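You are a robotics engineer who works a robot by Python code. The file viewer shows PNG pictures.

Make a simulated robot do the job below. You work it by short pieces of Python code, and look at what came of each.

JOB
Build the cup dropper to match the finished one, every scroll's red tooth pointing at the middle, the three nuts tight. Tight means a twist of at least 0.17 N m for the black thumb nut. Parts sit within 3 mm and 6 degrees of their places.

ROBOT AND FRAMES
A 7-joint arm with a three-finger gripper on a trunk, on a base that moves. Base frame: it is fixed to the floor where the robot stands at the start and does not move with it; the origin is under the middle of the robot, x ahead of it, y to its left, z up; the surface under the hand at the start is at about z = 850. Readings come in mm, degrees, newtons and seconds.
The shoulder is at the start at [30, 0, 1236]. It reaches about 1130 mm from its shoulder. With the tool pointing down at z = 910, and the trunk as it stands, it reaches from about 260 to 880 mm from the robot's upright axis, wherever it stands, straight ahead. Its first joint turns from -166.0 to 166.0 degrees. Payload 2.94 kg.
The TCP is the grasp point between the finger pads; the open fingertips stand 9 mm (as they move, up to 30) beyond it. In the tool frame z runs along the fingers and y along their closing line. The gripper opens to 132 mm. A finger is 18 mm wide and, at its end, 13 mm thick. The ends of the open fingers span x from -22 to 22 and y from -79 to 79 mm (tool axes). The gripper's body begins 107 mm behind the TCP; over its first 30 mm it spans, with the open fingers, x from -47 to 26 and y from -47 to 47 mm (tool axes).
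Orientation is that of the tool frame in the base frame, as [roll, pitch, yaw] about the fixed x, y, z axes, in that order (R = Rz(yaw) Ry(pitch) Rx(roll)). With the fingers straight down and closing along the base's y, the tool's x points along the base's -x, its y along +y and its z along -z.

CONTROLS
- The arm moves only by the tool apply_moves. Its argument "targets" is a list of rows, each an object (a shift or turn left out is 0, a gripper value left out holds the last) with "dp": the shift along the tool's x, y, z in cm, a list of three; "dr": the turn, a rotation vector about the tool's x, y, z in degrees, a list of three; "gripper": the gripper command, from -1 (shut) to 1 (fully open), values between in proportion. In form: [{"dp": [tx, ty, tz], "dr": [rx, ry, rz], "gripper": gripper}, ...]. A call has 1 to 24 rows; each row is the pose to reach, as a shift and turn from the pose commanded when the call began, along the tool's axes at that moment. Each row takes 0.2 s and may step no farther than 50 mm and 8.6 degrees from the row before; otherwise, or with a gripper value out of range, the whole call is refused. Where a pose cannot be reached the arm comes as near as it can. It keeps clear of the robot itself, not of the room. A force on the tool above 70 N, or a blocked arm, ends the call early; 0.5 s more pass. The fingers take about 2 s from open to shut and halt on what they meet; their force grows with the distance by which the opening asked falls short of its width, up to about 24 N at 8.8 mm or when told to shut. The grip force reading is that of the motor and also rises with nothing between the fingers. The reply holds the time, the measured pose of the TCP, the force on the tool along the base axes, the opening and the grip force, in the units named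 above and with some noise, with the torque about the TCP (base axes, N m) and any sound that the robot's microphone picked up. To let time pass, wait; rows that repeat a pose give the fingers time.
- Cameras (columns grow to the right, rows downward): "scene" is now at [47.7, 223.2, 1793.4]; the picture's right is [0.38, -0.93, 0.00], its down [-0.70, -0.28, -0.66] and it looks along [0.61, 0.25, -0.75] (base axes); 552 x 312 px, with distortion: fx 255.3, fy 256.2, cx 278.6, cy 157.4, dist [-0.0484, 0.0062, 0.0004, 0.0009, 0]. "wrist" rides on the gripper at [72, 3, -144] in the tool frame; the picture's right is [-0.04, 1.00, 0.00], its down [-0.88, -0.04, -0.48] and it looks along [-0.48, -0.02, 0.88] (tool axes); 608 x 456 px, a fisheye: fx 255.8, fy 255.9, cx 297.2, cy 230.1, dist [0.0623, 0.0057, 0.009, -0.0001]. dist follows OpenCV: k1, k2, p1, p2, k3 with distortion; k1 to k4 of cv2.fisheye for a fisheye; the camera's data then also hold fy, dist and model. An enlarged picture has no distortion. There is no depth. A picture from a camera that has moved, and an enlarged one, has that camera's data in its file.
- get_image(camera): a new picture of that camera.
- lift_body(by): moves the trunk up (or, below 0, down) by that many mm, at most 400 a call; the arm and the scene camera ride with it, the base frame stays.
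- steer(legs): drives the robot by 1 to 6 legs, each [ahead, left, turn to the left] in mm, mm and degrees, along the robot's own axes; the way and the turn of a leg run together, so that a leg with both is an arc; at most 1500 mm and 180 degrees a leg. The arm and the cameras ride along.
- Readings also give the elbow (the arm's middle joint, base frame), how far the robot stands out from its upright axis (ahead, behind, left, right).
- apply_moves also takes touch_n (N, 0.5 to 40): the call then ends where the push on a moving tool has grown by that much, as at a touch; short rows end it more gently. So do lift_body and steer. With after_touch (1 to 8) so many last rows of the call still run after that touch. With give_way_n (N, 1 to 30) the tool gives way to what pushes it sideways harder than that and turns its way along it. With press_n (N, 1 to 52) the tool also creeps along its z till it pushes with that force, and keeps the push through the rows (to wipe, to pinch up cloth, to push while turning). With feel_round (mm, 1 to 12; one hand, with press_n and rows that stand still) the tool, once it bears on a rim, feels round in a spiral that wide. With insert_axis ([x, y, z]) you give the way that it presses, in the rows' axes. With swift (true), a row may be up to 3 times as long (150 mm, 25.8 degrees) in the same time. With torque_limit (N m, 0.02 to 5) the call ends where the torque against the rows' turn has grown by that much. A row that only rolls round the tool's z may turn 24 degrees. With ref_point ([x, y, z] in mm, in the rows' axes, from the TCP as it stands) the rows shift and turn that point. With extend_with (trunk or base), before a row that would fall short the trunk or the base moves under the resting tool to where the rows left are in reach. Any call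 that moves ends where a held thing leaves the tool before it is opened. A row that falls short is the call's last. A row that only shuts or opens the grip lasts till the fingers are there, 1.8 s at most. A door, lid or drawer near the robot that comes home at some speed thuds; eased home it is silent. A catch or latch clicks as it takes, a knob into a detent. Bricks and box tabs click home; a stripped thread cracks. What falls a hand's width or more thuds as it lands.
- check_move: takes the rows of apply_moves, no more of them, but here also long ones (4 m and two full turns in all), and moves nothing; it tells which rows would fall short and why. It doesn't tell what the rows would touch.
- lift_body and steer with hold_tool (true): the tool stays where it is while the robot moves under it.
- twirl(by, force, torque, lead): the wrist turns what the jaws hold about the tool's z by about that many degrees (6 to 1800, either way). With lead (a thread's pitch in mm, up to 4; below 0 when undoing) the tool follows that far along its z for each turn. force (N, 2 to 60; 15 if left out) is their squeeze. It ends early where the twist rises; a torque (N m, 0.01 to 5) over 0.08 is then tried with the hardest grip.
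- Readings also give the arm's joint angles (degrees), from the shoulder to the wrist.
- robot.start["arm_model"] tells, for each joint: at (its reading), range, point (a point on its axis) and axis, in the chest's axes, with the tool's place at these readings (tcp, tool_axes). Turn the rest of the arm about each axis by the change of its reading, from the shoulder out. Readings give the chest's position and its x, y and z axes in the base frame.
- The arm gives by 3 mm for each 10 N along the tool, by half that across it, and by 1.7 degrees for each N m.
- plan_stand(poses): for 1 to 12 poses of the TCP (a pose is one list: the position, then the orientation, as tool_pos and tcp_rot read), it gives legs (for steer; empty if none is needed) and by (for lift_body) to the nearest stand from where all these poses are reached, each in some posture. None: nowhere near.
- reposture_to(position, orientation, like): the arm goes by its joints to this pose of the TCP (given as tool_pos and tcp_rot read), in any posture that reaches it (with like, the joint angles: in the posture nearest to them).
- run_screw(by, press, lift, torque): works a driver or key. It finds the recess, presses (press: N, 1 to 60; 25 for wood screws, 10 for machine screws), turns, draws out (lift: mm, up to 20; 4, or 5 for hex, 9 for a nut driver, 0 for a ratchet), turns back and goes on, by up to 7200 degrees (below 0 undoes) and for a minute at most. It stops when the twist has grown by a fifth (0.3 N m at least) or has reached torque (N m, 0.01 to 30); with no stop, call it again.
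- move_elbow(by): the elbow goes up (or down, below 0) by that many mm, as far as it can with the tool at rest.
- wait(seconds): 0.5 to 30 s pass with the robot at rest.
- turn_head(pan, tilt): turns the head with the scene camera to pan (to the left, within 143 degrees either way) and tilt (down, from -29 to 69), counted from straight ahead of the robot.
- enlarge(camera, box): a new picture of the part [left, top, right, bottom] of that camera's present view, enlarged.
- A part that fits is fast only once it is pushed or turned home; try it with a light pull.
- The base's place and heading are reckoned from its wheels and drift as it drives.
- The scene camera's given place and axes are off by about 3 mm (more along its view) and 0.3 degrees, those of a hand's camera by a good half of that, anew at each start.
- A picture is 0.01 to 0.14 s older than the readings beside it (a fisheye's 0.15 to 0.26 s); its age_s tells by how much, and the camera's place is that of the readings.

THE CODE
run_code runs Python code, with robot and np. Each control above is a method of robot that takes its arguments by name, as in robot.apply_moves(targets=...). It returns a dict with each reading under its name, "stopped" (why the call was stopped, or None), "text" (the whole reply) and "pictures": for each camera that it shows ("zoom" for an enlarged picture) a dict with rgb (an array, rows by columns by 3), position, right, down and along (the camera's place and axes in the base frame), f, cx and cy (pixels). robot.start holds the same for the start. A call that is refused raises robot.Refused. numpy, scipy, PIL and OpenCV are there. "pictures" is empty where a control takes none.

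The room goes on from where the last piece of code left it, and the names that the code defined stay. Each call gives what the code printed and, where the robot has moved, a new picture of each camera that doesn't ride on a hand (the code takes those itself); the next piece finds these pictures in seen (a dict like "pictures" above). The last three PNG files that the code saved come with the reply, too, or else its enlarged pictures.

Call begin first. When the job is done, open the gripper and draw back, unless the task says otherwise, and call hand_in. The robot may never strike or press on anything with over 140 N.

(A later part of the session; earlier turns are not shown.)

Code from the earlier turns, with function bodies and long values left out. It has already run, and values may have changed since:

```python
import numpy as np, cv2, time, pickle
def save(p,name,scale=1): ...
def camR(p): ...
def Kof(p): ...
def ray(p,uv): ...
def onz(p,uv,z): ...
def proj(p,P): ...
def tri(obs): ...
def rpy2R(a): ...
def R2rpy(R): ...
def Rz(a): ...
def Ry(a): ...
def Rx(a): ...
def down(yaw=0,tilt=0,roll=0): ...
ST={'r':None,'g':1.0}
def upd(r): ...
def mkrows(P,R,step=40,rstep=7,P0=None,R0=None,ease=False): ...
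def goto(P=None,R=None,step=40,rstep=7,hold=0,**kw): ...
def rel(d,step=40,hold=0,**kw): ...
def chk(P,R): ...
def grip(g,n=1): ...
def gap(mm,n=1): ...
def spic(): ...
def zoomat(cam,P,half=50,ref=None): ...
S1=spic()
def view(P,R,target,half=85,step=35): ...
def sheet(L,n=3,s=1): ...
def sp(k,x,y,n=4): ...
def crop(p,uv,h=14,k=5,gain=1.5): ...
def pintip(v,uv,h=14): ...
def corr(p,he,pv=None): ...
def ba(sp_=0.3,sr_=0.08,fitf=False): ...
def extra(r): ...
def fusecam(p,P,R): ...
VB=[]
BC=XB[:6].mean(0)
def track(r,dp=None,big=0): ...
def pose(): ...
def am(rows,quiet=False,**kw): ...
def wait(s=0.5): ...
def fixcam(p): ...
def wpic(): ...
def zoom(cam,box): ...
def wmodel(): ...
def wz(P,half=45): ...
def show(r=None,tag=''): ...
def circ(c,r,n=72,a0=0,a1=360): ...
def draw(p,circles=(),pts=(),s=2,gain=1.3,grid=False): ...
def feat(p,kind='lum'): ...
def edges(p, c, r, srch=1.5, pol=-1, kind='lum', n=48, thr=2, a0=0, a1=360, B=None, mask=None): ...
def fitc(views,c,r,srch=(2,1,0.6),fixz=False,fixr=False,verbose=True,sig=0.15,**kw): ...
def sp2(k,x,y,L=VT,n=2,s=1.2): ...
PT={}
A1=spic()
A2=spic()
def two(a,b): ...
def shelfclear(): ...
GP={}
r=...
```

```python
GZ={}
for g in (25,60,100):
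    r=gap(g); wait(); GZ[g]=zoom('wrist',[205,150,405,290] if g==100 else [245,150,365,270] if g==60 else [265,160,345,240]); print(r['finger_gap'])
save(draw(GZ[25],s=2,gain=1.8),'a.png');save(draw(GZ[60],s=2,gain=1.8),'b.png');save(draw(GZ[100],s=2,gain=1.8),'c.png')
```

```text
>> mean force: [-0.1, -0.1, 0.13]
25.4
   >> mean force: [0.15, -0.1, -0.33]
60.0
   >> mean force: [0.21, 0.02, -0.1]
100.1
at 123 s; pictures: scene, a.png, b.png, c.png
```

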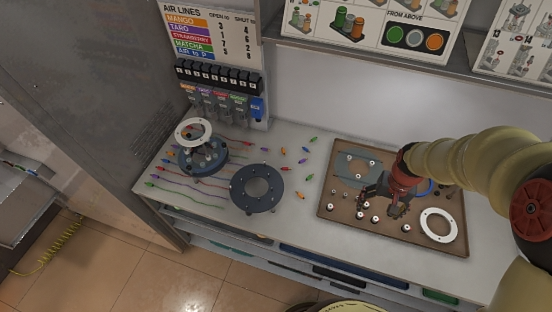

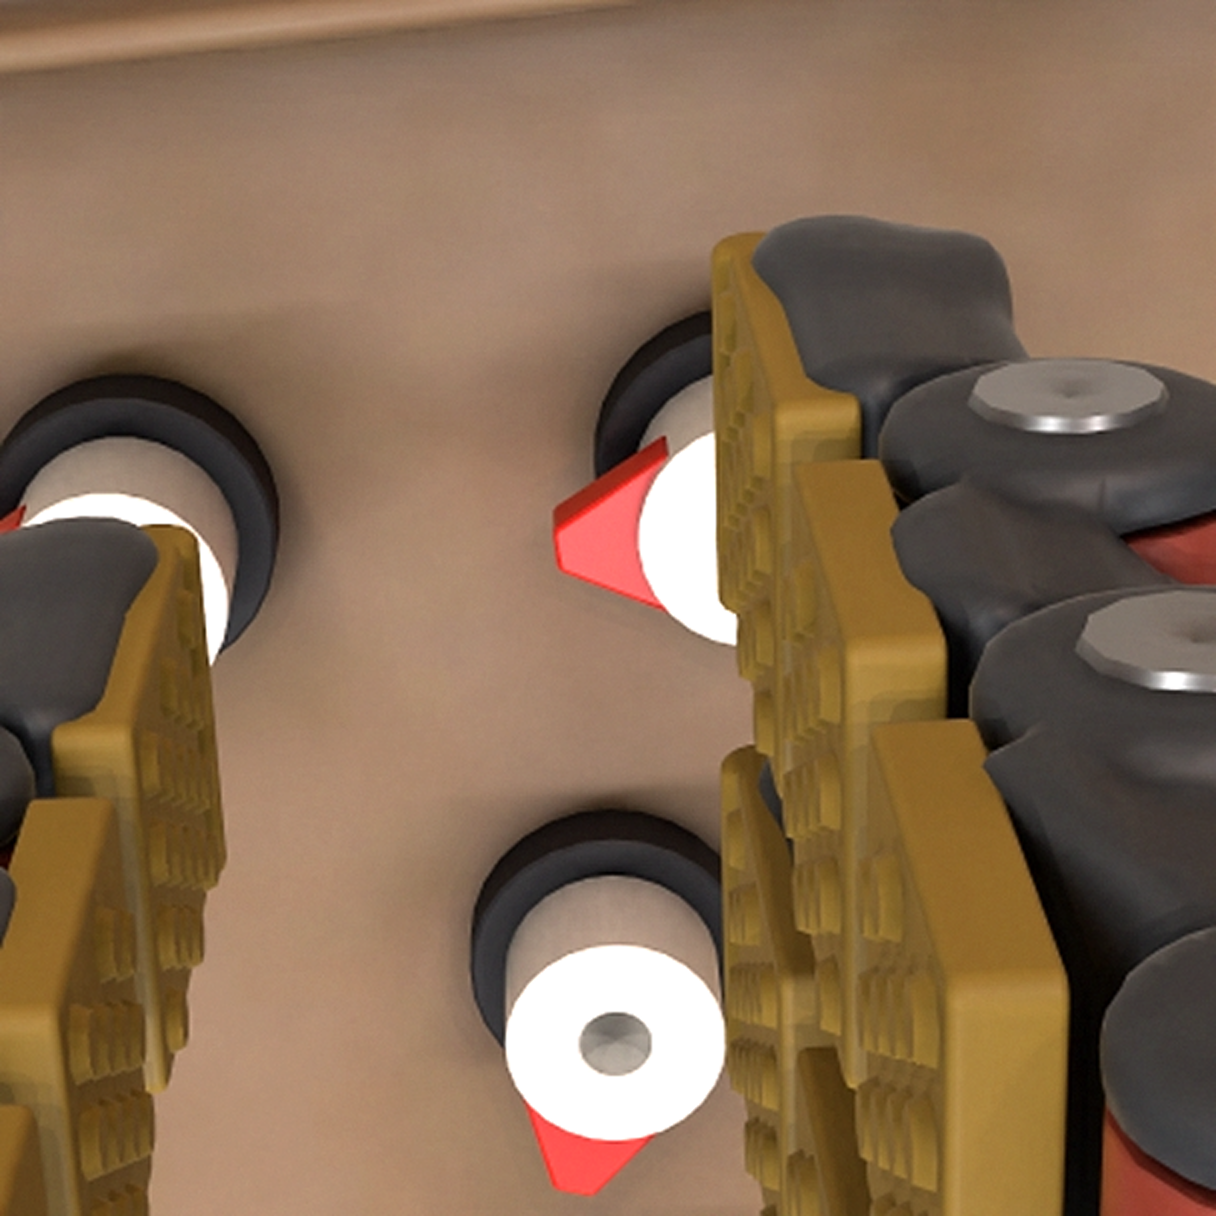

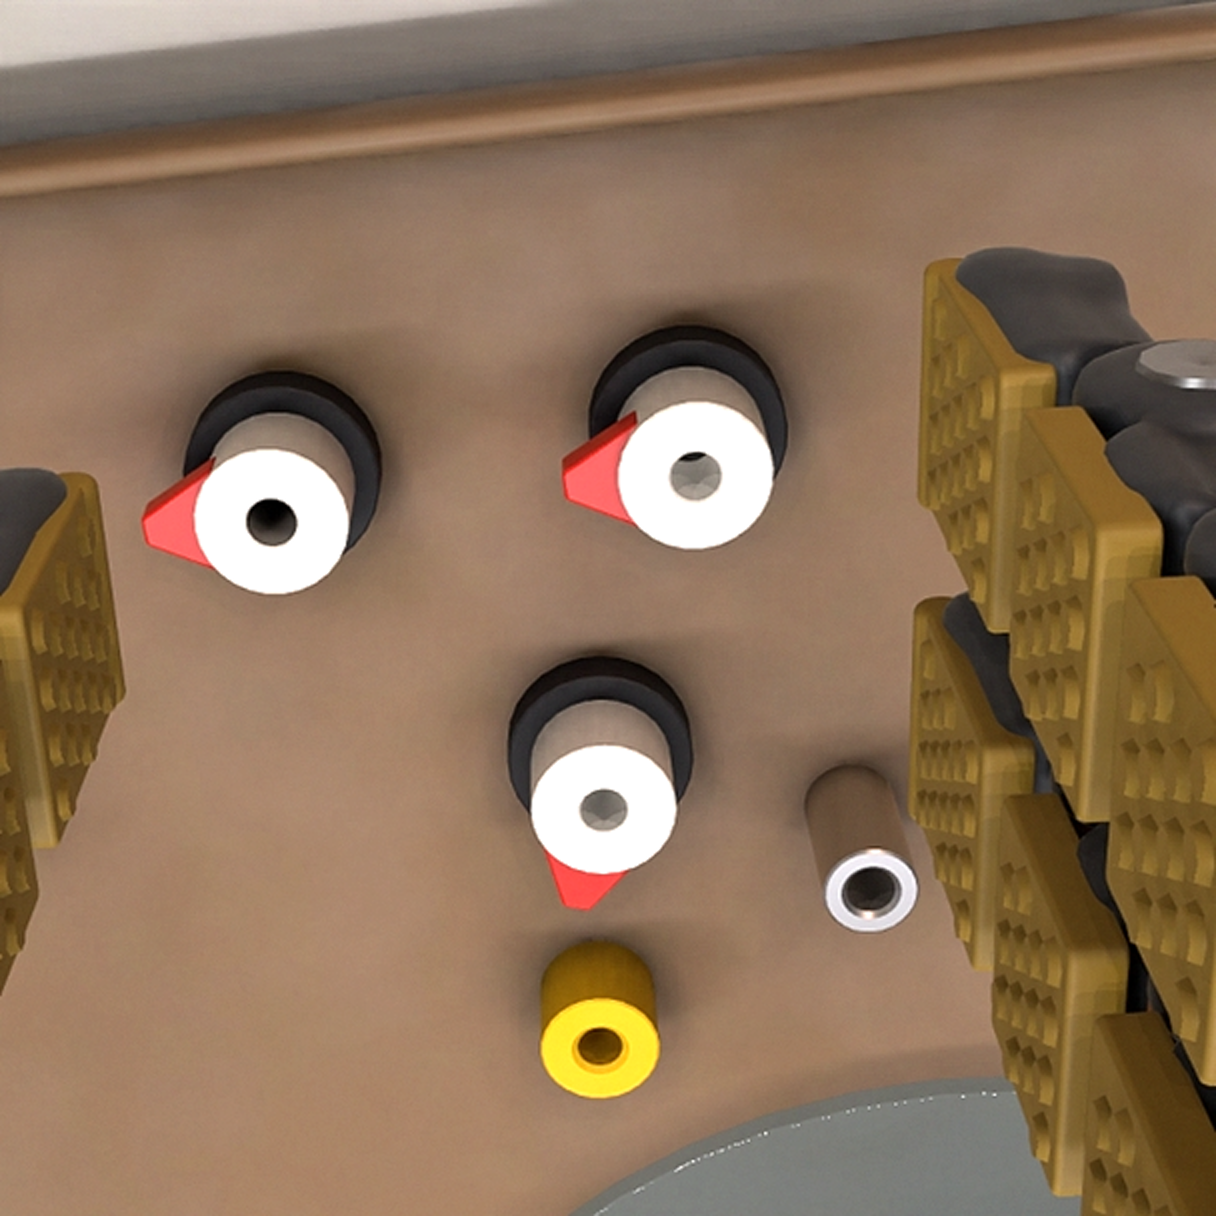

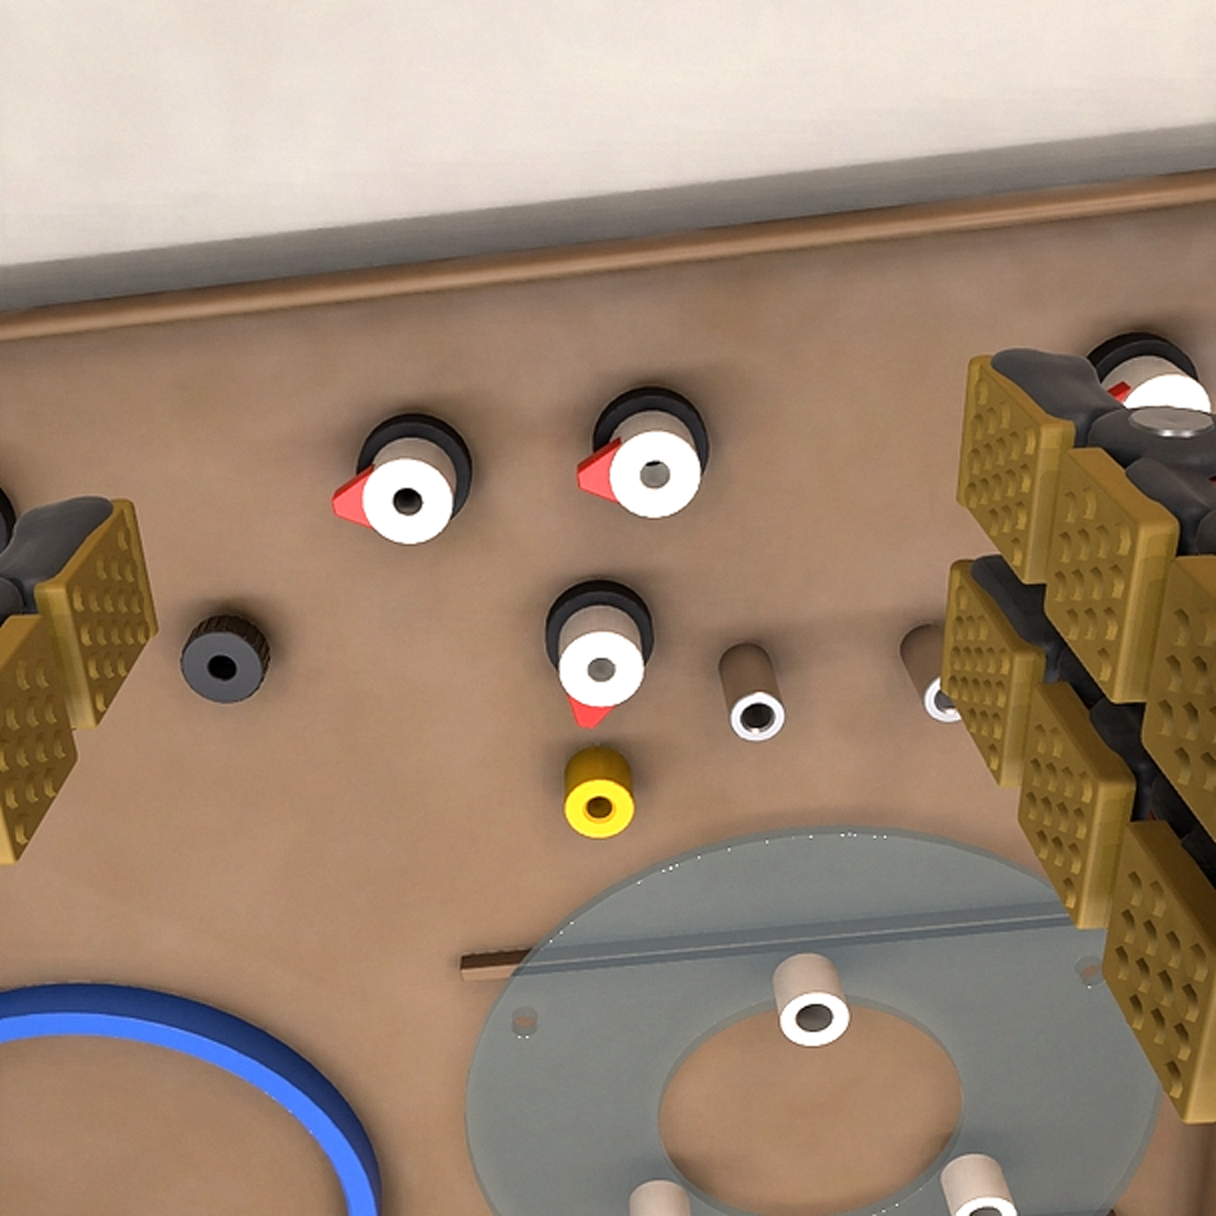

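```python
def toolray(p,uv): 
    return p['R'].T@(p['position']-p['P']), p['R'].T@ray(p,uv)[0]
def ony(p,uv,y):
    o,d=toolray(p,uv); return o+d*(y-o[1])/d[1]
def onzt(p,uv,z):
    o,d=toolray(p,uv); return o+d*(z-o[2])/d[2]
C={100:{'R1a':(968,358),'R1b':(958,503),'R2a':(950,562),'R2b':(942,677),'La':(134,502),'Lb':(158,630)},
   60:{'R1a':(923,265),'R1b':(918,503),'R2a':(915,600),'R2b':(910,795),'La':(97,476),'Lb':(126,695)},
   25:{'R1a':(712,240),'R1b':(718,605),'R2a':(722,755),'R2b':(727,1070),'La':(197,530),'Lb':(227,868)}}
for g in C:
    for k,u in C[g].items(): print(g,k,ony(GZ[g],np.array(u)/2,(g/2)*(1 if k[0]=='R' else -1)),onzt(GZ[g],np.array(u)/2,{100:21,60:28,25:30}[g]))
gap(21)
goto([420,200,910],down(0),step=30); show()
r=goto([420,200,870],down(0),step=2,touch_n=2); show()
```

```text
100 R1a [22.61 50.   20.47] [22.45 50.15 21.  ]
100 R1b [ 5.35 50.   19.04] [ 4.54 50.55 21.  ]
100 R2a [-2.86 50.   20.13] [-3.26 50.24 21.  ]
100 R2b [-18.35  50.    18.94] [-19.5   50.58  21.  ]
100 La [  8.15 -50.    23.86] [  9.24 -49.07  21.  ]
100 Lb [ -9.28 -50.    23.41] [ -8.1  -49.21  21.  ]
60 R1a [23.01 30.   25.6 ] [22.31 30.36 28.  ]
60 R1b [ 5.99 30.   24.42] [ 4.57 30.55 28.  ]
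60 R2a [-1.55 30.   24.37] [-3.16 30.55 28.  ]
60 R2b [-17.39  30.    23.75] [-19.68  30.65  28.  ]
60 La [  8.08 -30.    31.65] [  9.42 -29.28  28.  ]
60 Lb [ -9.89 -30.    31.44] [ -8.27 -29.32  28.  ]
25 R1a [25.15 12.5  18.93] [21.93 13.05 30.  ]
25 R1b [ 8.11 12.5  19.14] [ 3.81 13.04 30.  ]
25 R2a [ 1.23 12.5  17.8 ] [-4.16 13.11 30.  ]
25 R2b [-15.53  12.5   18.1 ] [-22.01  13.09  30.  ]
25 La [  7.03 -12.5   34.93] [  8.83 -12.03  30.  ]
25 Lb [-11.77 -12.5   35.41] [ -9.23 -11.99  30.  ]
   >> mean force: [-0.08, 0.07, -0.07]
 est [419.51 198.95 909.44] read [419.2, 198.3, 909.1] [-180.0, 0.0, -180.0] F [0.0, 0.5, 0.1] T [-0.02, 0.0, 0.01] gap 20.6 gf 0.2 stop None
   >> stopped in row 18: the force on the tool changed by as much as was asked; the commanded pose now lies on the row's line, as far along as the tool got
   STOP: stopped in row 18: the force on the tool changed by as much as was asked; the commanded pose now lies on the row's line, as far along as the tool got
 est [420.8 200.2 878.1] read [420.8, 200.2, 878.1] [179.9, 0.0, -179.9] F [-0.5, 1.0, 2.1] T [0.01, 0.03, 0.03] gap 20.6 gf 0.0 stop stopped in row 18: the force on the tool changed by as much as was asked; the commanded pose now lies on the row's line, as far along as the tool got
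at 130 s; pictures: scene
```

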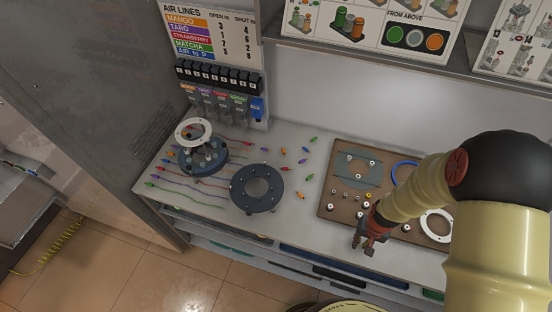

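```python
goto([420,200,1000],down(0),step=30)
gap(132)
r=robot.lift_body(by=-100,hold_tool=True); track(r); show(); print(r['elbow'],r['joint angles'])
VT2=[]
for P in ([620,250,1000],[680,300,990],[680,200,990],[690,80,990],[660,-20,1010]):
    goto(P,down(0),hold=1,step=30); wait(); z=zoom('wrist',[187,110,407,330]); VT2.append(z); show(); print(shelfclear(),ST['r']['elbow'])
save(sheet(VT2,3,0.85),'a.png')
```

```text
>> mean force: [-0.1, -0.14, 0.05]
 est [ 419.3  201.  1000.1] read [419.3, 201.0, 1000.1] [-179.7, 0.0, -179.9] F [-0.4, -0.2, 0.4] T [-0.01, 0.0, 0.01] gap 131.5 gf 0.0 stop None
[113.2, 170.2, 1553.6] [-5.0, -16.4, 38.6, 116.3, -0.3, 41.5, 6.2]
 est [ 620.66  249.46 1001.37] read [621.3, 250.3, 1001.3] [179.8, -0.3, -180.0] F [0.0, 0.4, -0.3] T [-0.06, -0.01, -0.01] gap 131.5 gf 0.1 stop None
75 [276.0, 198.1, 1504.1]
 est [679.6  300.82 989.17] read [679.5, 301.2, 988.8] [-179.9, 0.5, 180.0] F [-0.2, 0.7, 0.0] T [0.02, 0.01, 0.01] gap 131.5 gf 0.1 stop None
54 [321.1, 224.3, 1473.3]
 est [680.22 199.74 989.51] read [680.3, 200.2, 989.5] [-180.0, -0.2, 179.9] F [-0.2, 0.0, -0.6] T [-0.01, 0.02, 0.01] gap 131.5 gf 0.2 stop None
55 [320.7, 178.0, 1474.4]
 est [689.29  79.72 990.9 ] read [689.2, 79.8, 991.8] [-180.0, -0.2, 179.9] F [-0.8, -0.6, -0.5] T [-0.04, -0.02, -0.01] gap 131.5 gf 0.0 stop None
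53 [327.1, 126.9, 1468.5]
 est [ 659.63  -19.52 1009.14] read [659.4, -18.9, 1008.9] [-179.9, 0.0, -179.9] F [0.0, -0.3, -0.5] T [0.02, 0.02, 0.01] gap 131.5 gf 0.1 stop None
56 [306.9, 88.7, 1479.8]
at 147 s; pictures: scene, a.png
```

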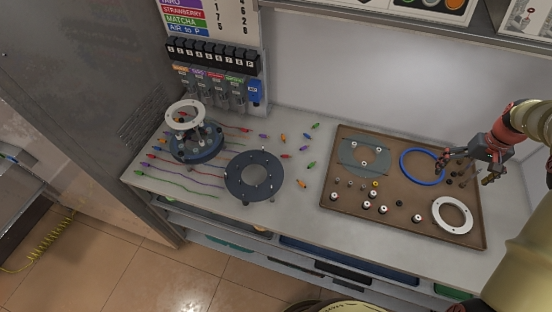

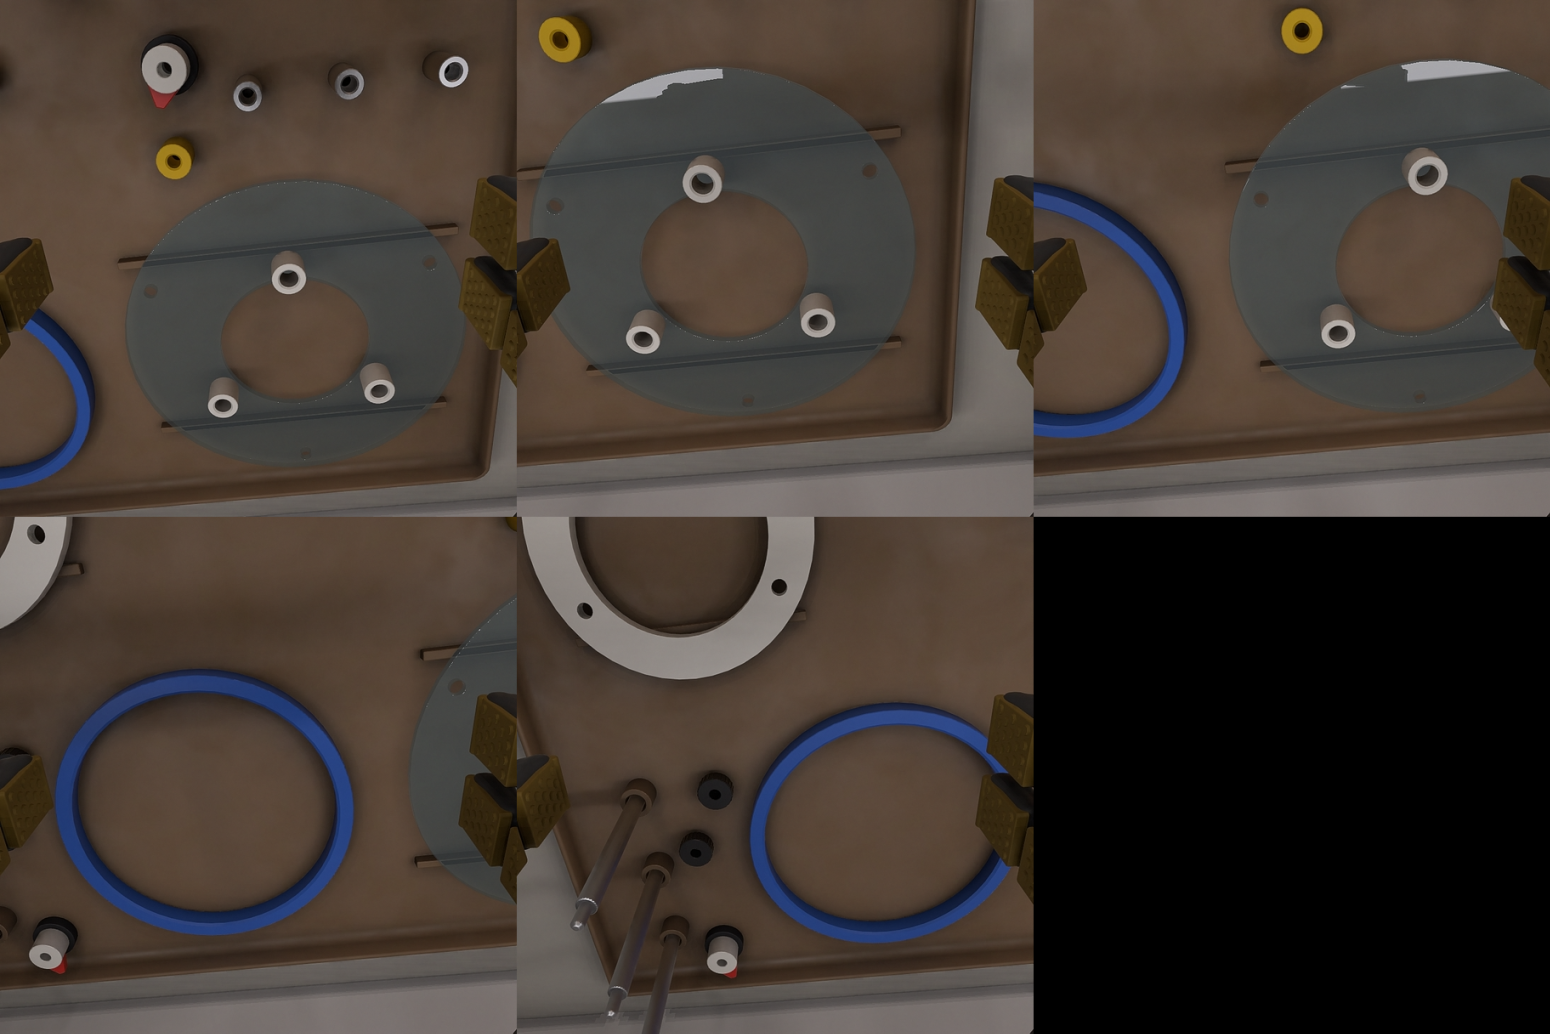

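```python
def sp3(k,x,y): return sp2(k,x,y,VT2,3,0.85)
for n,obs,r0,kind in [('sF',[(3,45,956),(4,721,962)],10.5,'min'),('k0',[(0,288,277),(1,702,182),(2,1427,174)],10.5,'min'),('k1',[(0,222,404),(1,643,338),(2,1337,333)],10.5,'min'),('k2',[(0,379,390),(1,817,322)],10.5,'min')]:
    X,res=tri([sp3(*o) for o in obs]); print(n,X,res)
    PT[n]=fitc([VT2[o[0]] for o in obs],X,r0,kind=kind,pol=-1,thr=1)
    if n[0]=='k': fitc([VT2[o[0]] for o in obs],PT[n][0],5.5,kind=kind,pol=1,thr=1,fixz=True)
for n,obs in [('c0',[(0,150,291),(1,555,205),(2,1261,198),(3,457,686)]),('c1',[(0,429,262),(1,869,170)]),('c2',[(0,306,454),(1,748,400),(2,1419,396)])]:
    X,res=tri([sp3(*o) for o in obs]); print(n,X,res); PT[n]=(X,4)
for n,o,z in [('nutB',(4,714,794),866),('nutC',(4,695,853),866),('r0',(4,638,797),868),('r1',(4,656,868),868),('r2',(4,674,932),868),('sp3',(0,453,71),878)]:
    p,u=sp3(*o); PT[n]=(onz(p,u,z),10); print(n,PT[n])
p,u=sp2(0,452,358); PT['sA']=fitc(p,onz(p,u,874.5),10.5,kind='min',fixz=True)
for k,u in [(0,(577,926)),(1,(611,1012))]:
    p,u=sp3(4,*u); o=p['position']; d=ray(p,u)[0]; t=(PT['r%d'%k][0][:2]-o[:2])@d[:2]/(d[:2]@d[:2]); print('rod top',o+t*d)
p,u=sp3(3,205,800); c=onz(p,u,864); print(c)
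Bv=[VT2[3],VT2[4],VT2[2]]
# base plate
pc,pr=fitc(VB,[BC[0],BC[1],918],110,srch=(3,1.5,0.7),pol=1,n=96)
fitc(VB,pc,45,srch=(3,1.5,0.7),pol=1,n=96)
save(draw(VT2[3],[(c,76),(c,86)]),'a.png')
```

```text
sF [862.8  -64.95 876.2 ] [0.06 0.06]
  circle [862.41 -64.43 877.1 ] r 10.45 n 96 inl 96 med 0.05
k0 [686.51 265.83 880.27] [0.84 0.47 0.38]
  circle [687.09 266.26 881.13] r 9.48 n 128 inl 105 med 0.04
  circle [686.89 266.21 881.13] r 5.28 n 138 inl 112 med 0.12
k1 [776.83 221.93 879.01] [0.75 0.32 0.44]
  circle [775.7  222.66 881.92] r 9.44 n 134 inl 86 med 0.14
  circle [775.28 222.68 881.92] r 5.23 n 143 inl 92 med 0.19
k2 [772.3  321.63 876.4 ] [0.08 0.08]
  circle [771.99 321.9  877.73] r 9.65 n 96 inl 66 med 0.14
  circle [771.76 321.41 877.73] r 5.35 n 96 inl 68 med 0.12
c0 [700.93 183.65 862.62] [0.95 0.59 0.39 0.47]
c1 [691.03 350.07 859.27] [0.57 0.57]
c2 [840.83 276.61 861.12] [0.67 0.41 0.59]
nutB (array([735.58, -58.42, 866.  ]), 10)
nutC (array([777.65, -74.78, 866.  ]), 10)
r0 (array([ 734.59, -103.96,  868.  ]), 10)
r1 (array([ 786.83, -100.92,  868.  ]), 10)
r2 (array([841.38, -96.53, 868.  ]), 10)
sp3 (array([583.12, 344.07, 878.  ]), 10)
  circle [517.93 339.72 874.5 ] r 10.54 n 48 inl 48 med 0.03
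rod top [ 734.79 -103.62  981.63]
rod top [787.37 -99.65 980.94]
[760.1   47.45 864.  ]
  circle [474.49 629.27 918.72] r 106.04 n 557 inl 268 med 0.27
  circle [474.47 628.98 917.91] r 46.93 n 431 inl 192 med 0.29
at 147 s; pictures: a.png
```

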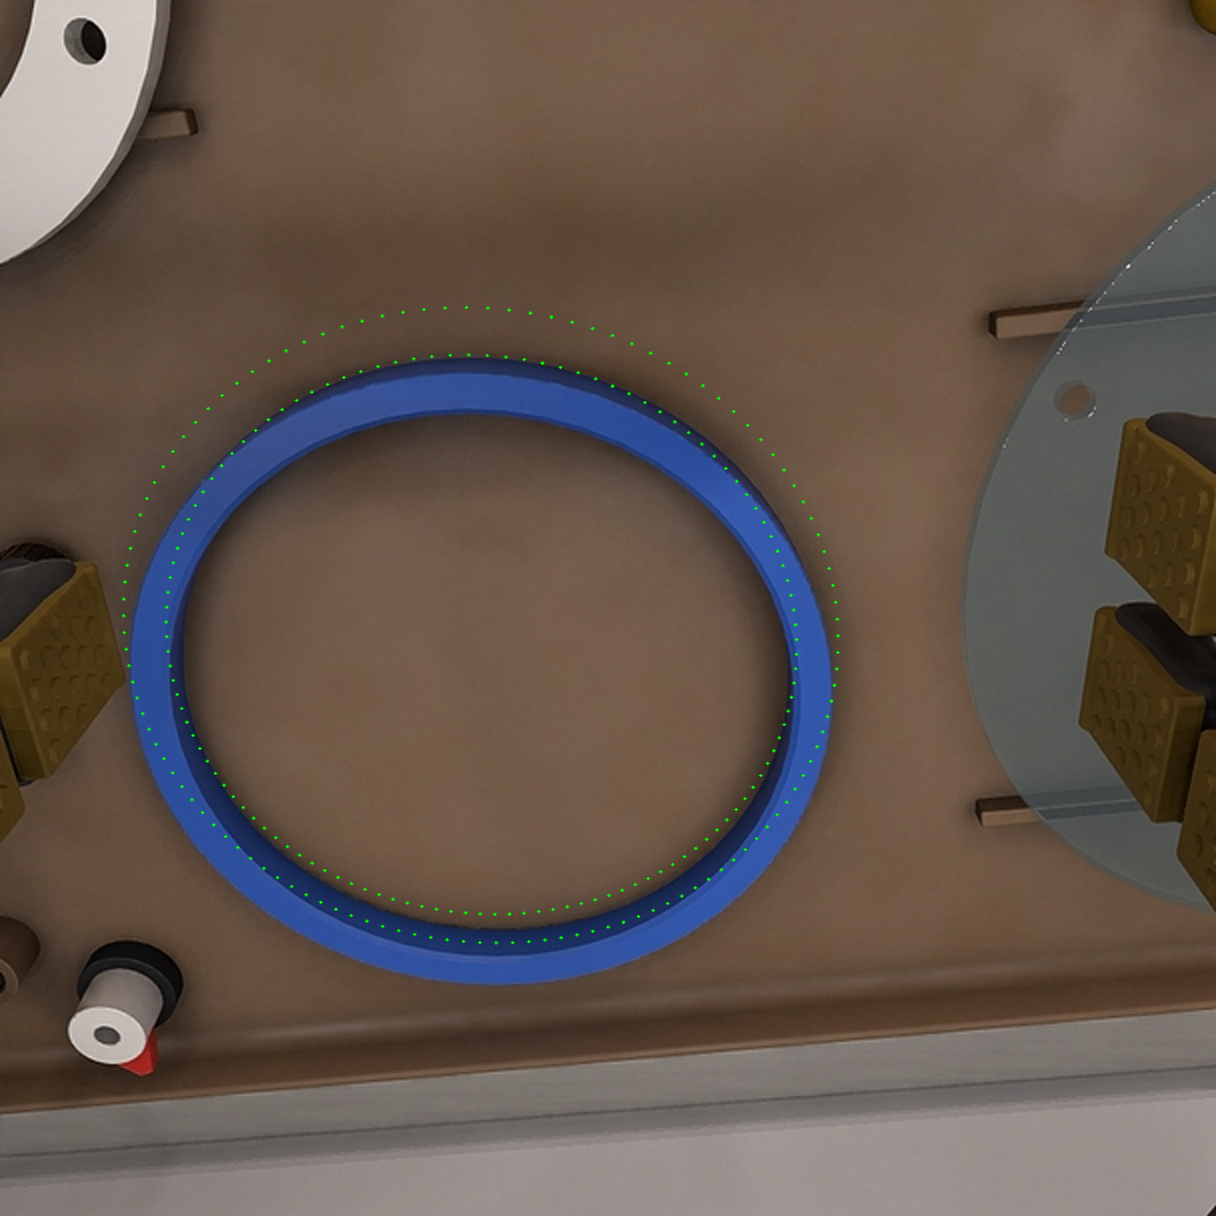

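```python
v=VT2[3]
for z in (862,864,866):
    print(z)
    c,r=fitc(v,[774,46,z],85.5,srch=(4,1.5,0.7),kind='blue',pol=-1,a0=-105,a1=105,n=90,fixz=True)
    c2,r2=fitc(v,c,76.5,srch=(2,1,0.7),kind='blue',pol=1,n=90,fixz=True)
c,r=fitc(Bv,[774,46,864],85.5,srch=(3,1.5,0.7),kind='blue',pol=-1,a0=-75,a1=75,n=90)
c2,r2=fitc(Bv,c,76.5,srch=(2,1,0.7),kind='blue',pol=1,n=120)
# geometry of scrolls from the near picture
v=GZ[60]
L=[]
for n,u,r0,kind in [('sE',(603,808),10.47,'min'),('yel',(600,1046),9.2,'yel'),('sp1',(872,890),6.68,'min')]:
    cc,_=fitc(v,onz(v,np.array(u)/2,PT[n][0][2]),r0,kind=kind,fixz=True)
    if n=='sE': L+=[(cc,10.47),(cc-[0,0,15],10.47),(cc-[0,0,15],13.8),(cc-[0,0,22.5],13.8)]; fitc(v,cc,3.3,kind='min',pol=1,fixz=True)
    if n=='yel': L+=[(cc,9.2),(cc-[0,0,16],9.2)]; fitc(v,cc,3.3,kind='yel',pol=1,fixz=True)
    if n=='sp1': L+=[(cc,6.68),(cc-[0,0,26],6.68)]; fitc(v,cc,3.5,kind='min',pol=1,fixz=True)
save(draw(v,L,s=3)[850:1750,600:1500],'a.png',1.3)
save(draw(VT2[3],[(c,r),(c2,r2)]),'b.png')
```

```text
862
  circle [775.74  45.74 862.  ] r 87.10 n 90 inl 90 med 0.02
  circle [775.04  45.94 862.  ] r 77.45 n 90 inl 90 med 0.03
864
  circle [774.58  46.02 864.  ] r 86.45 n 90 inl 90 med 0.02
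  circle [773.88  46.22 864.  ] r 76.88 n 90 inl 90 med 0.03
866
  circle [773.41  46.3  866.  ] r 85.81 n 90 inl 90 med 0.02
  circle [772.73  46.5  866.  ] r 76.31 n 90 inl 90 med 0.03
  circle [773.35  46.63 865.9 ] r 86.02 n 234 inl 233 med 0.07
  circle [773.19  46.5  865.18] r 76.60 n 287 inl 281 med 0.07
  circle [577.93 209.85 874.28] r 10.49 n 48 inl 48 med 0.01
  circle [577.93 209.84 874.28] r 3.54 n 48 inl 48 med 0.02
  circle [623.36 208.07 868.14] r 9.21 n 48 inl 48 med 0.02
  circle [622.93 208.09 868.14] r 3.48 n 48 inl 48 med 0.02
  circle [591.13 248.46 878.41] r 6.65 n 48 inl 45 med 0.02
  circle [591.25 248.49 878.41] r 4.37 n 46 inl 46 med 0.02
at 147 s; pictures: a.png, b.png
```

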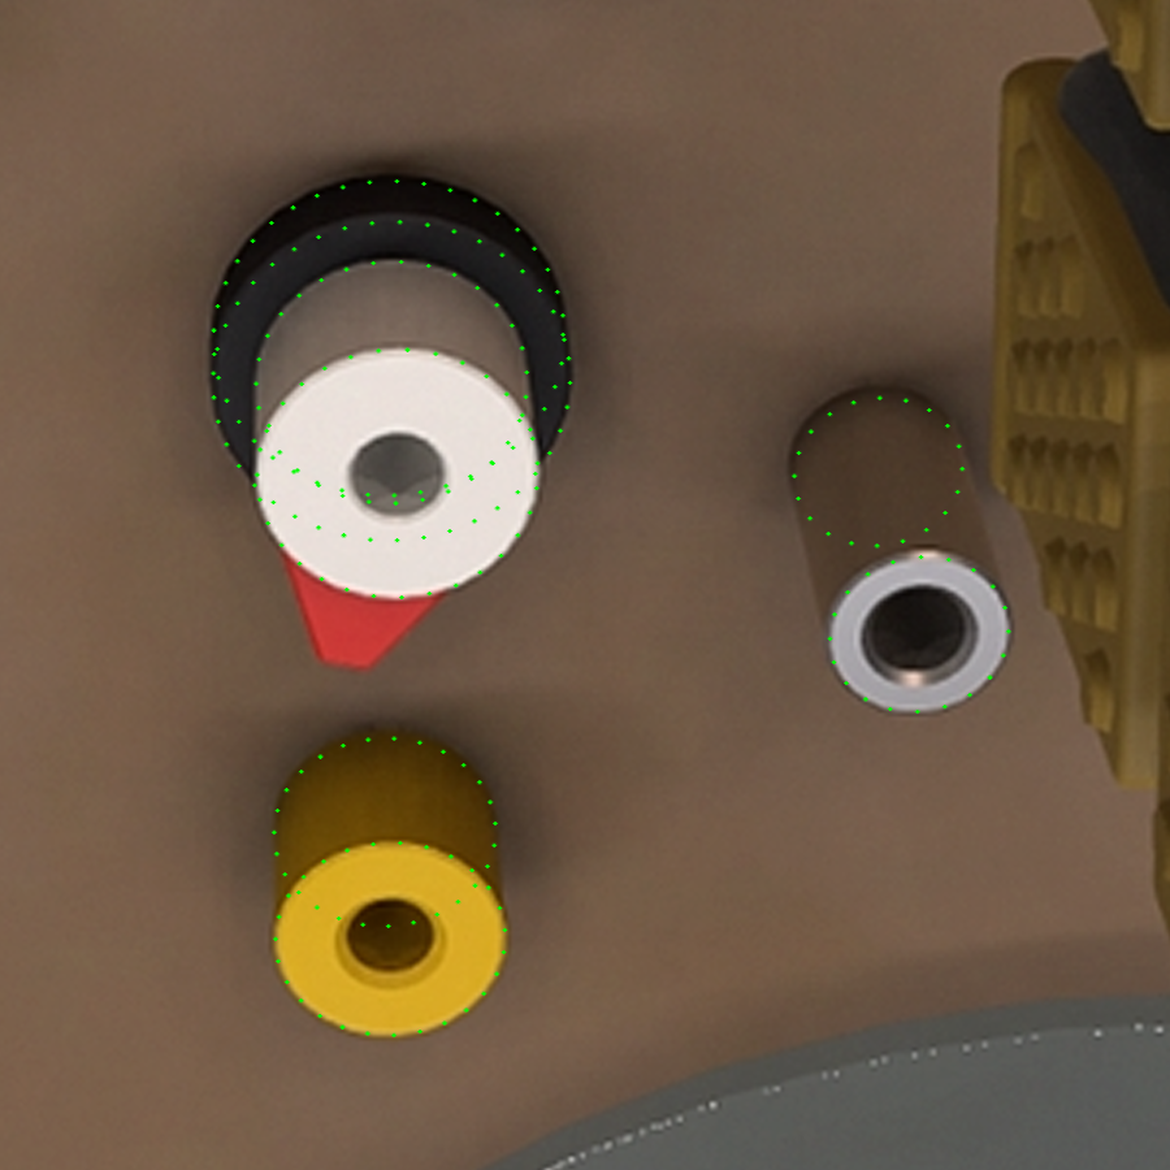

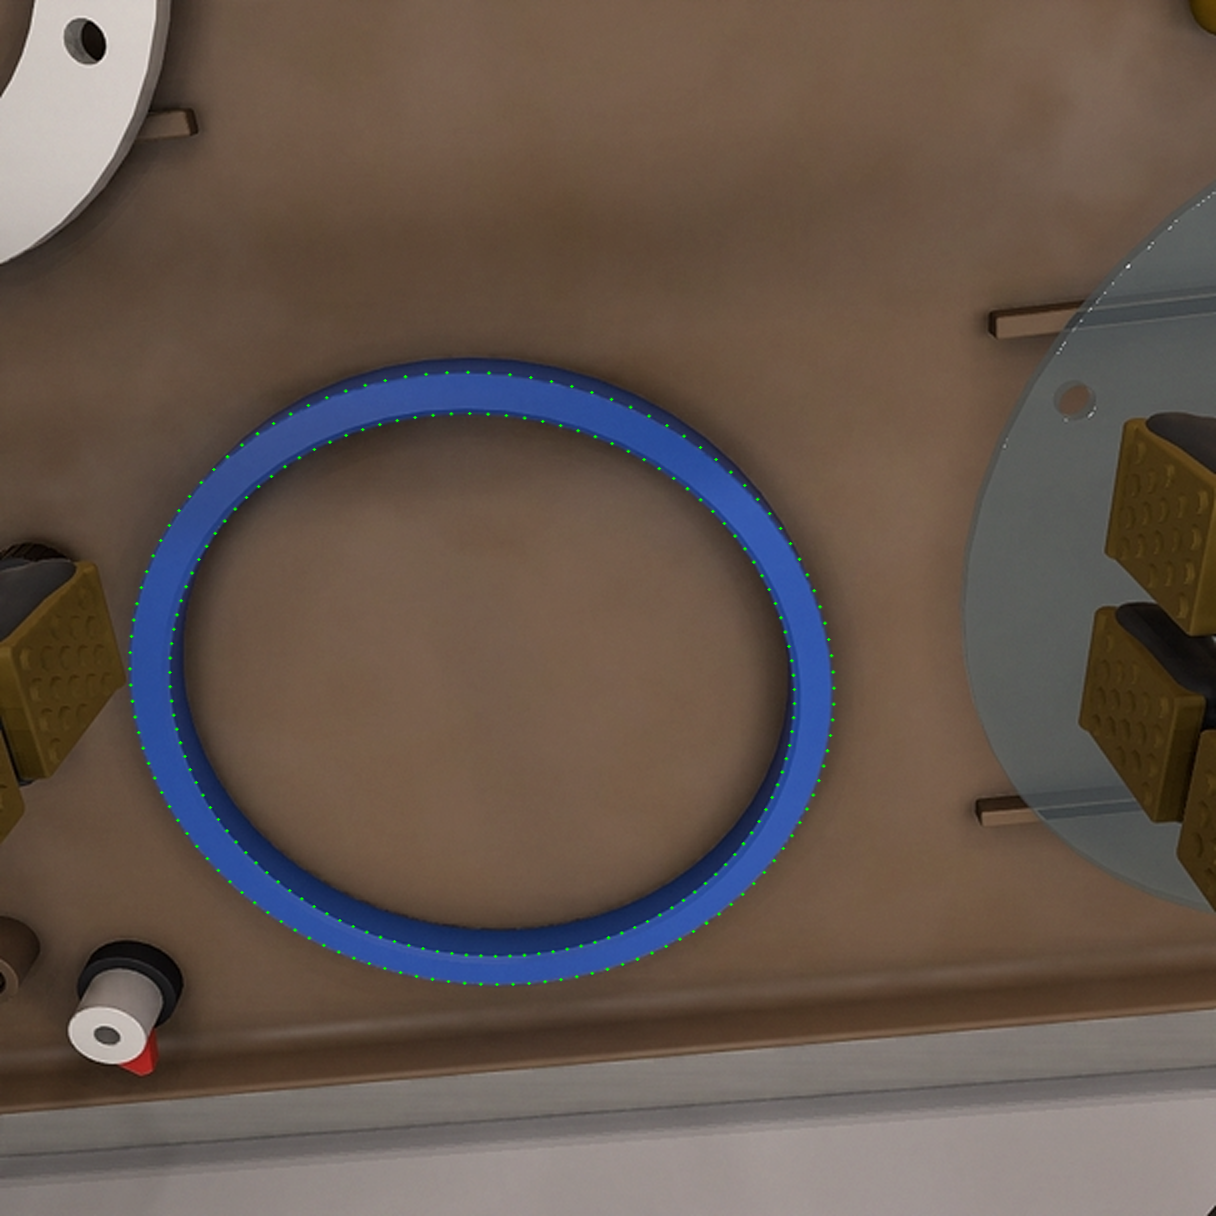

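```python
lib5=r'''
TIP=28.5; YC=0.5
def gap(mm,n=1,quiet=True): return am([{'gripper':float(np.clip(mm/66.-1,-1,1))}]*n,quiet=quiet)
def yawof(R=None):
    R=pose()[1] if R is None else R
    return np.degrees(np.arctan2(-R[1,0],-R[0,0]))
def wrap(a): return (a+180)%360-180
def goyaw(P,yaw,**kw):
    # turn by way of the joint's free range
    P0,R0=pose(); y0=yawof(R0); j=ST['r']['joint angles']; rb=np.array(ST['r']['robot x, y, heading'][:2])
    az=lambda Q: np.degrees(np.arctan2(Q[1]-rb[1],Q[0]-rb[0]))
    j7=wrap(az(P)-yaw); dy=(j[6]-j7)+(az(P)-az(P0)); dy=wrap(yaw-y0)+360*round((dy-wrap(yaw-y0))/360)
    if abs(j7)>168: print('near j7 limit',j7)
    n=int(np.ceil(abs(dy)/120)) or 1
    for i in range(n):
        r=goto(P0+(np.asarray(P,float)-P0)*(i+1)/n,down(y0+dy*(i+1)/n),**kw)
        if r['stopped']: break
    return r
def tooth(p,c,dz=3.5):
    a=p['rgb'].astype(float); m=(a[...,0]>1.9*a[...,1])&(a[...,0]>1.7*a[...,2])&(a[...,0]>45)
    uv=np.argwhere(m)[:,::-1]
    if len(uv)<10: return None
    Q=onz(p,uv,c[2]-dz)[:,:2]-c[:2]; r=np.linalg.norm(Q,axis=1); k=(r>12.5)&(r<21)
    if k.sum()<10: return None
    d=Q[k].mean(0); return np.degrees(np.arctan2(d[1],d[0]))
def tool(P):
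    P0,R0=pose(); return R0.T@(np.asarray(P)-P0)
def tcp_for(c,yaw,off=(0,YC)):
    return np.asarray(c,float)-down(yaw)@np.array([off[0],off[1],0.])
def fine(P,R=None,step=10,**kw):
    r=goto(P,R,step=step,hold=1,quiet=True,**kw); return r
'''
open('lib5.py','w').write(lib5); exec(lib5)
ZS=876.5
goto([600,100,1000],down(0))
gap(32)
c=PT['sA'][0].copy(); c[2]=ZS
goyaw(tcp_for(c,93)+[0,0,TIP+60],93)
fine(tcp_for(c,93)+[0,0,TIP+14],down(93)); wait(); show()
z=wz(c,40); c,r=fitc(z,c,10.4,srch=(3,1,0.5),kind='min',fixz=True); t=tooth(z,c); print(t,tool(c))
save(draw(z,[(c,r)],[c+Rz(t)@[17,0,-3.5]],s=1.5),'a.png')
```

```text
est [518.47 340.85 918.7 ] read [517.9, 341.3, 918.9] [179.9, 0.1, -87.0] F [0.0, 0.6, 0.2] T [-0.02, -0.03, -0.01] gap 31.7 gf 0.0 stop None
  circle [518.12 339.   876.5 ] r 10.40 n 48 inl 44 med 0.03
-86.61320542750968 [ 2.04  0.16 41.84]
at 156 s; pictures: scene, a.png
```

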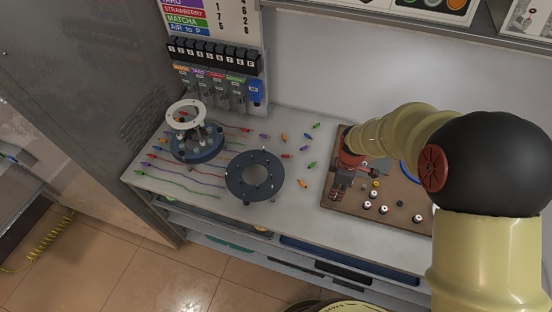

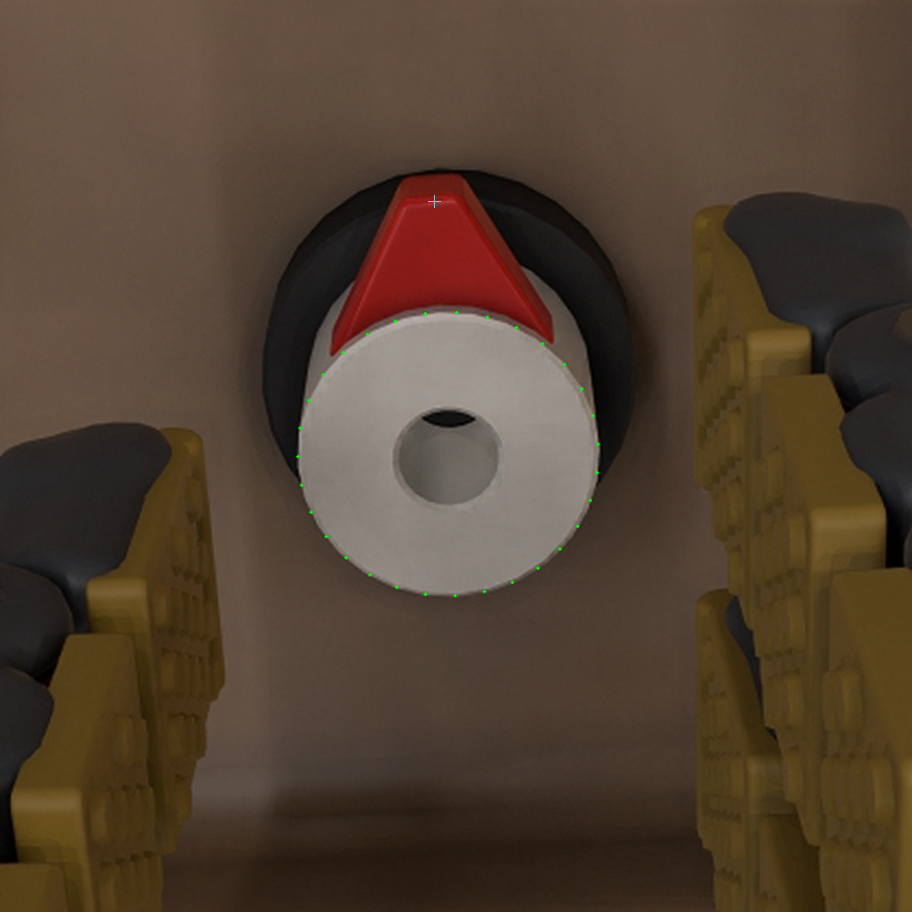

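```python
yaw=t+180
fine(tcp_for(c,yaw)+[0,0,TIP-12.5],down(yaw),step=8,touch_n=5); show()
z0=wz(c,40); c1,r1=fitc(z0,c,10.4,srch=(2,1,0.5),kind='min',fixz=True); print('before',tool(c1),tooth(z0,c1))
gap(0); wait(); show()
z1=wz(c,40); c1,r1=fitc(z1,c,10.4,srch=(2,1,0.5),kind='min',fixz=True); print('gripped',tool(c1),tooth(z1,c1)); h=tool(c1)
rel([0,0,60],step=15,hold=1); wait(); show()
P,R=pose(); c2=P+R@h; z2=wz(c2,40); c2,r2=fitc(z2,c2,10.4,srch=(2,1,0.5),kind='min',fixz=True); print('lifted',tool(c2),tooth(z2,c2),yawof())
save(sheet([z0,z1,z2],3,0.85),'a.png')
```

```text
est [518.45 339.12 892.92] read [518.1, 339.3, 893.8] [-179.7, 0.3, -86.5] F [-0.2, -0.3, -1.0] T [0.03, 0.0, 0.03] gap 31.7 gf 0.1 stop None
  circle [518.53 338.69 876.5 ] r 10.33 n 48 inl 39 med 0.07
before [ 0.58  0.26 16.52] -86.73504449599741
 est [518.62 339.39 892.99] read [518.5, 339.9, 892.9] [-179.7, 0.3, -86.5] F [0.1, 0.5, 0.2] T [0.05, 0.01, 0.0] gap 19.1 gf 24.4 stop None
  circle [517.62 339.12 876.5 ] r 10.39 n 47 inl 36 med 0.07
gripped [ 0.38  1.06 16.68] -86.12908625956149
 est [518.93 338.95 953.06] read [519.2, 339.4, 953.0] [-179.7, 0.3, -86.5] F [0.4, 0.4, -0.4] T [-0.01, 0.0, 0.02] gap 19.1 gf 24.5 stop None
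  circle [517.79 338.74 936.37] r 10.36 n 48 inl 36 med 0.09
lifted [ 0.36  1.19 16.71] -85.06508296351018 93.50000000000001
at 162 s; pictures: scene, a.png
```

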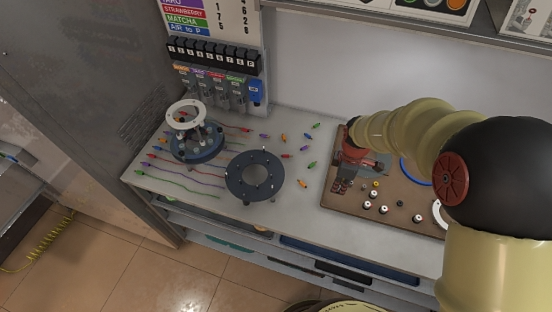

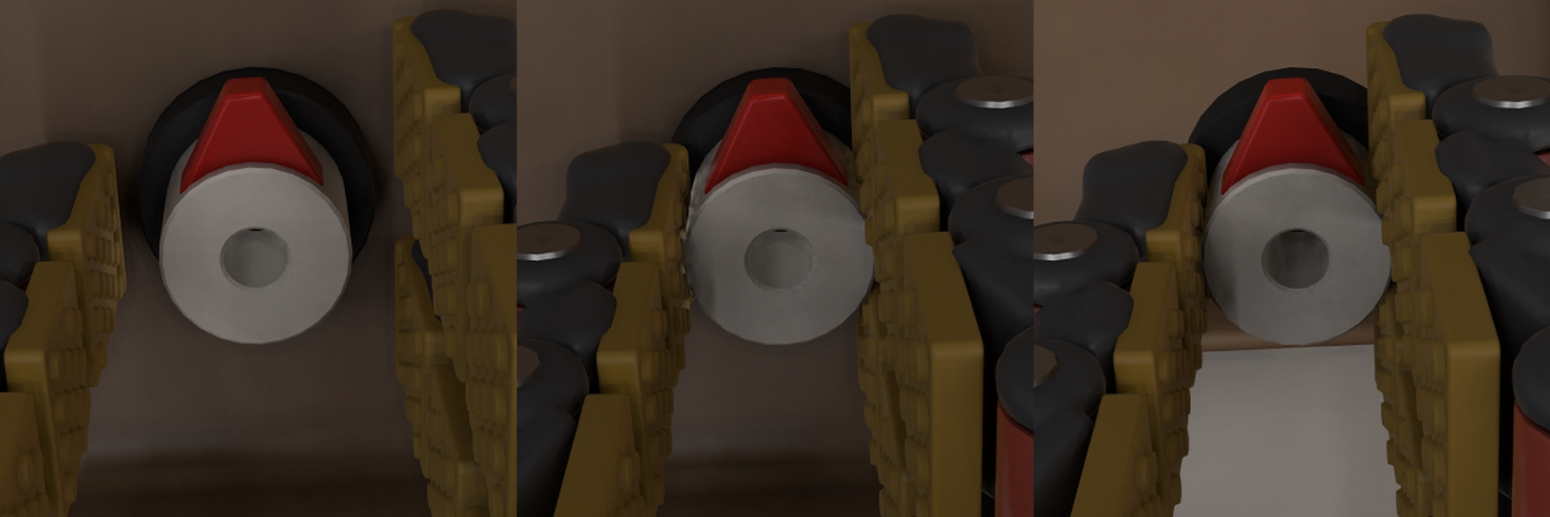

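```python
TH0=3.15
def pinpos(th,r=61.7,z=940.1): return np.r_[BC[:2]+Rz(th)[:2,0]*r,z]
def held(h,r,kind='min',half=40,verbose=True,pol=-1,**kw):
    P,R=pose(); c=P+R@h; z=wz(c,half); c,r2=fitc(z,c,r,srch=(1.5,0.8,0.5),kind=kind,fixz=True,verbose=verbose,pol=pol,**kw)
    return z['R'].T@(c-z['P']),c,z
def findpin(P,half=30,rpin=3.0):
    z=wz(P,half); u=proj(z,P); h=int(np.linalg.norm(proj(z,P+[0,0,0]+7*np.array(z['right']))-u))
    u2=pintip(z,u,h=h)
    if u2 is None: return None,z
    return onz(z,u2,P[2]),z
h=tool(c2); dt=wrap(tooth(z2,c2)-yawof()-180); th=TH0+30
yaw=th-dt; Pp=pinpos(th)
rel([0,0,80])
goyaw(tcp_for(Pp,yaw,h[:2])+[0,0,90],yaw)
fine(tcp_for(Pp,yaw,h[:2])+[0,0,85],down(yaw)); wait(); show()
h,c,z1=held(h,10.4); print(h,tooth(z1,c),th-180)
Q,z=findpin(Pp); print(Q,Pp,Q-c)
save(sheet([draw(z1,[(c,10.4),(c-[0,0,23.5],13.8)],s=1),draw(z,[(Q-[0,0,1],3)],[Q],s=1)],2),'a.png')
```

```text
est [ 527.72  662.56 1025.61] read [528.1, 662.6, 1026.0] [-179.8, 0.1, -148.4] F [0.6, 0.3, -0.9] T [0.01, -0.01, 0.02] gap 19.1 gf 24.5 stop None
  circle [ 526.86  663.29 1008.9 ] r 10.25 n 40 inl 31 med 0.07
[ 0.43  1.32 16.69] -146.21627195311223 -146.85
[525.95 662.59 940.1 ] [526.28 663.23 940.1 ] [ -0.92  -0.7  -68.8 ]
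at 167 s; pictures: scene, a.png
```

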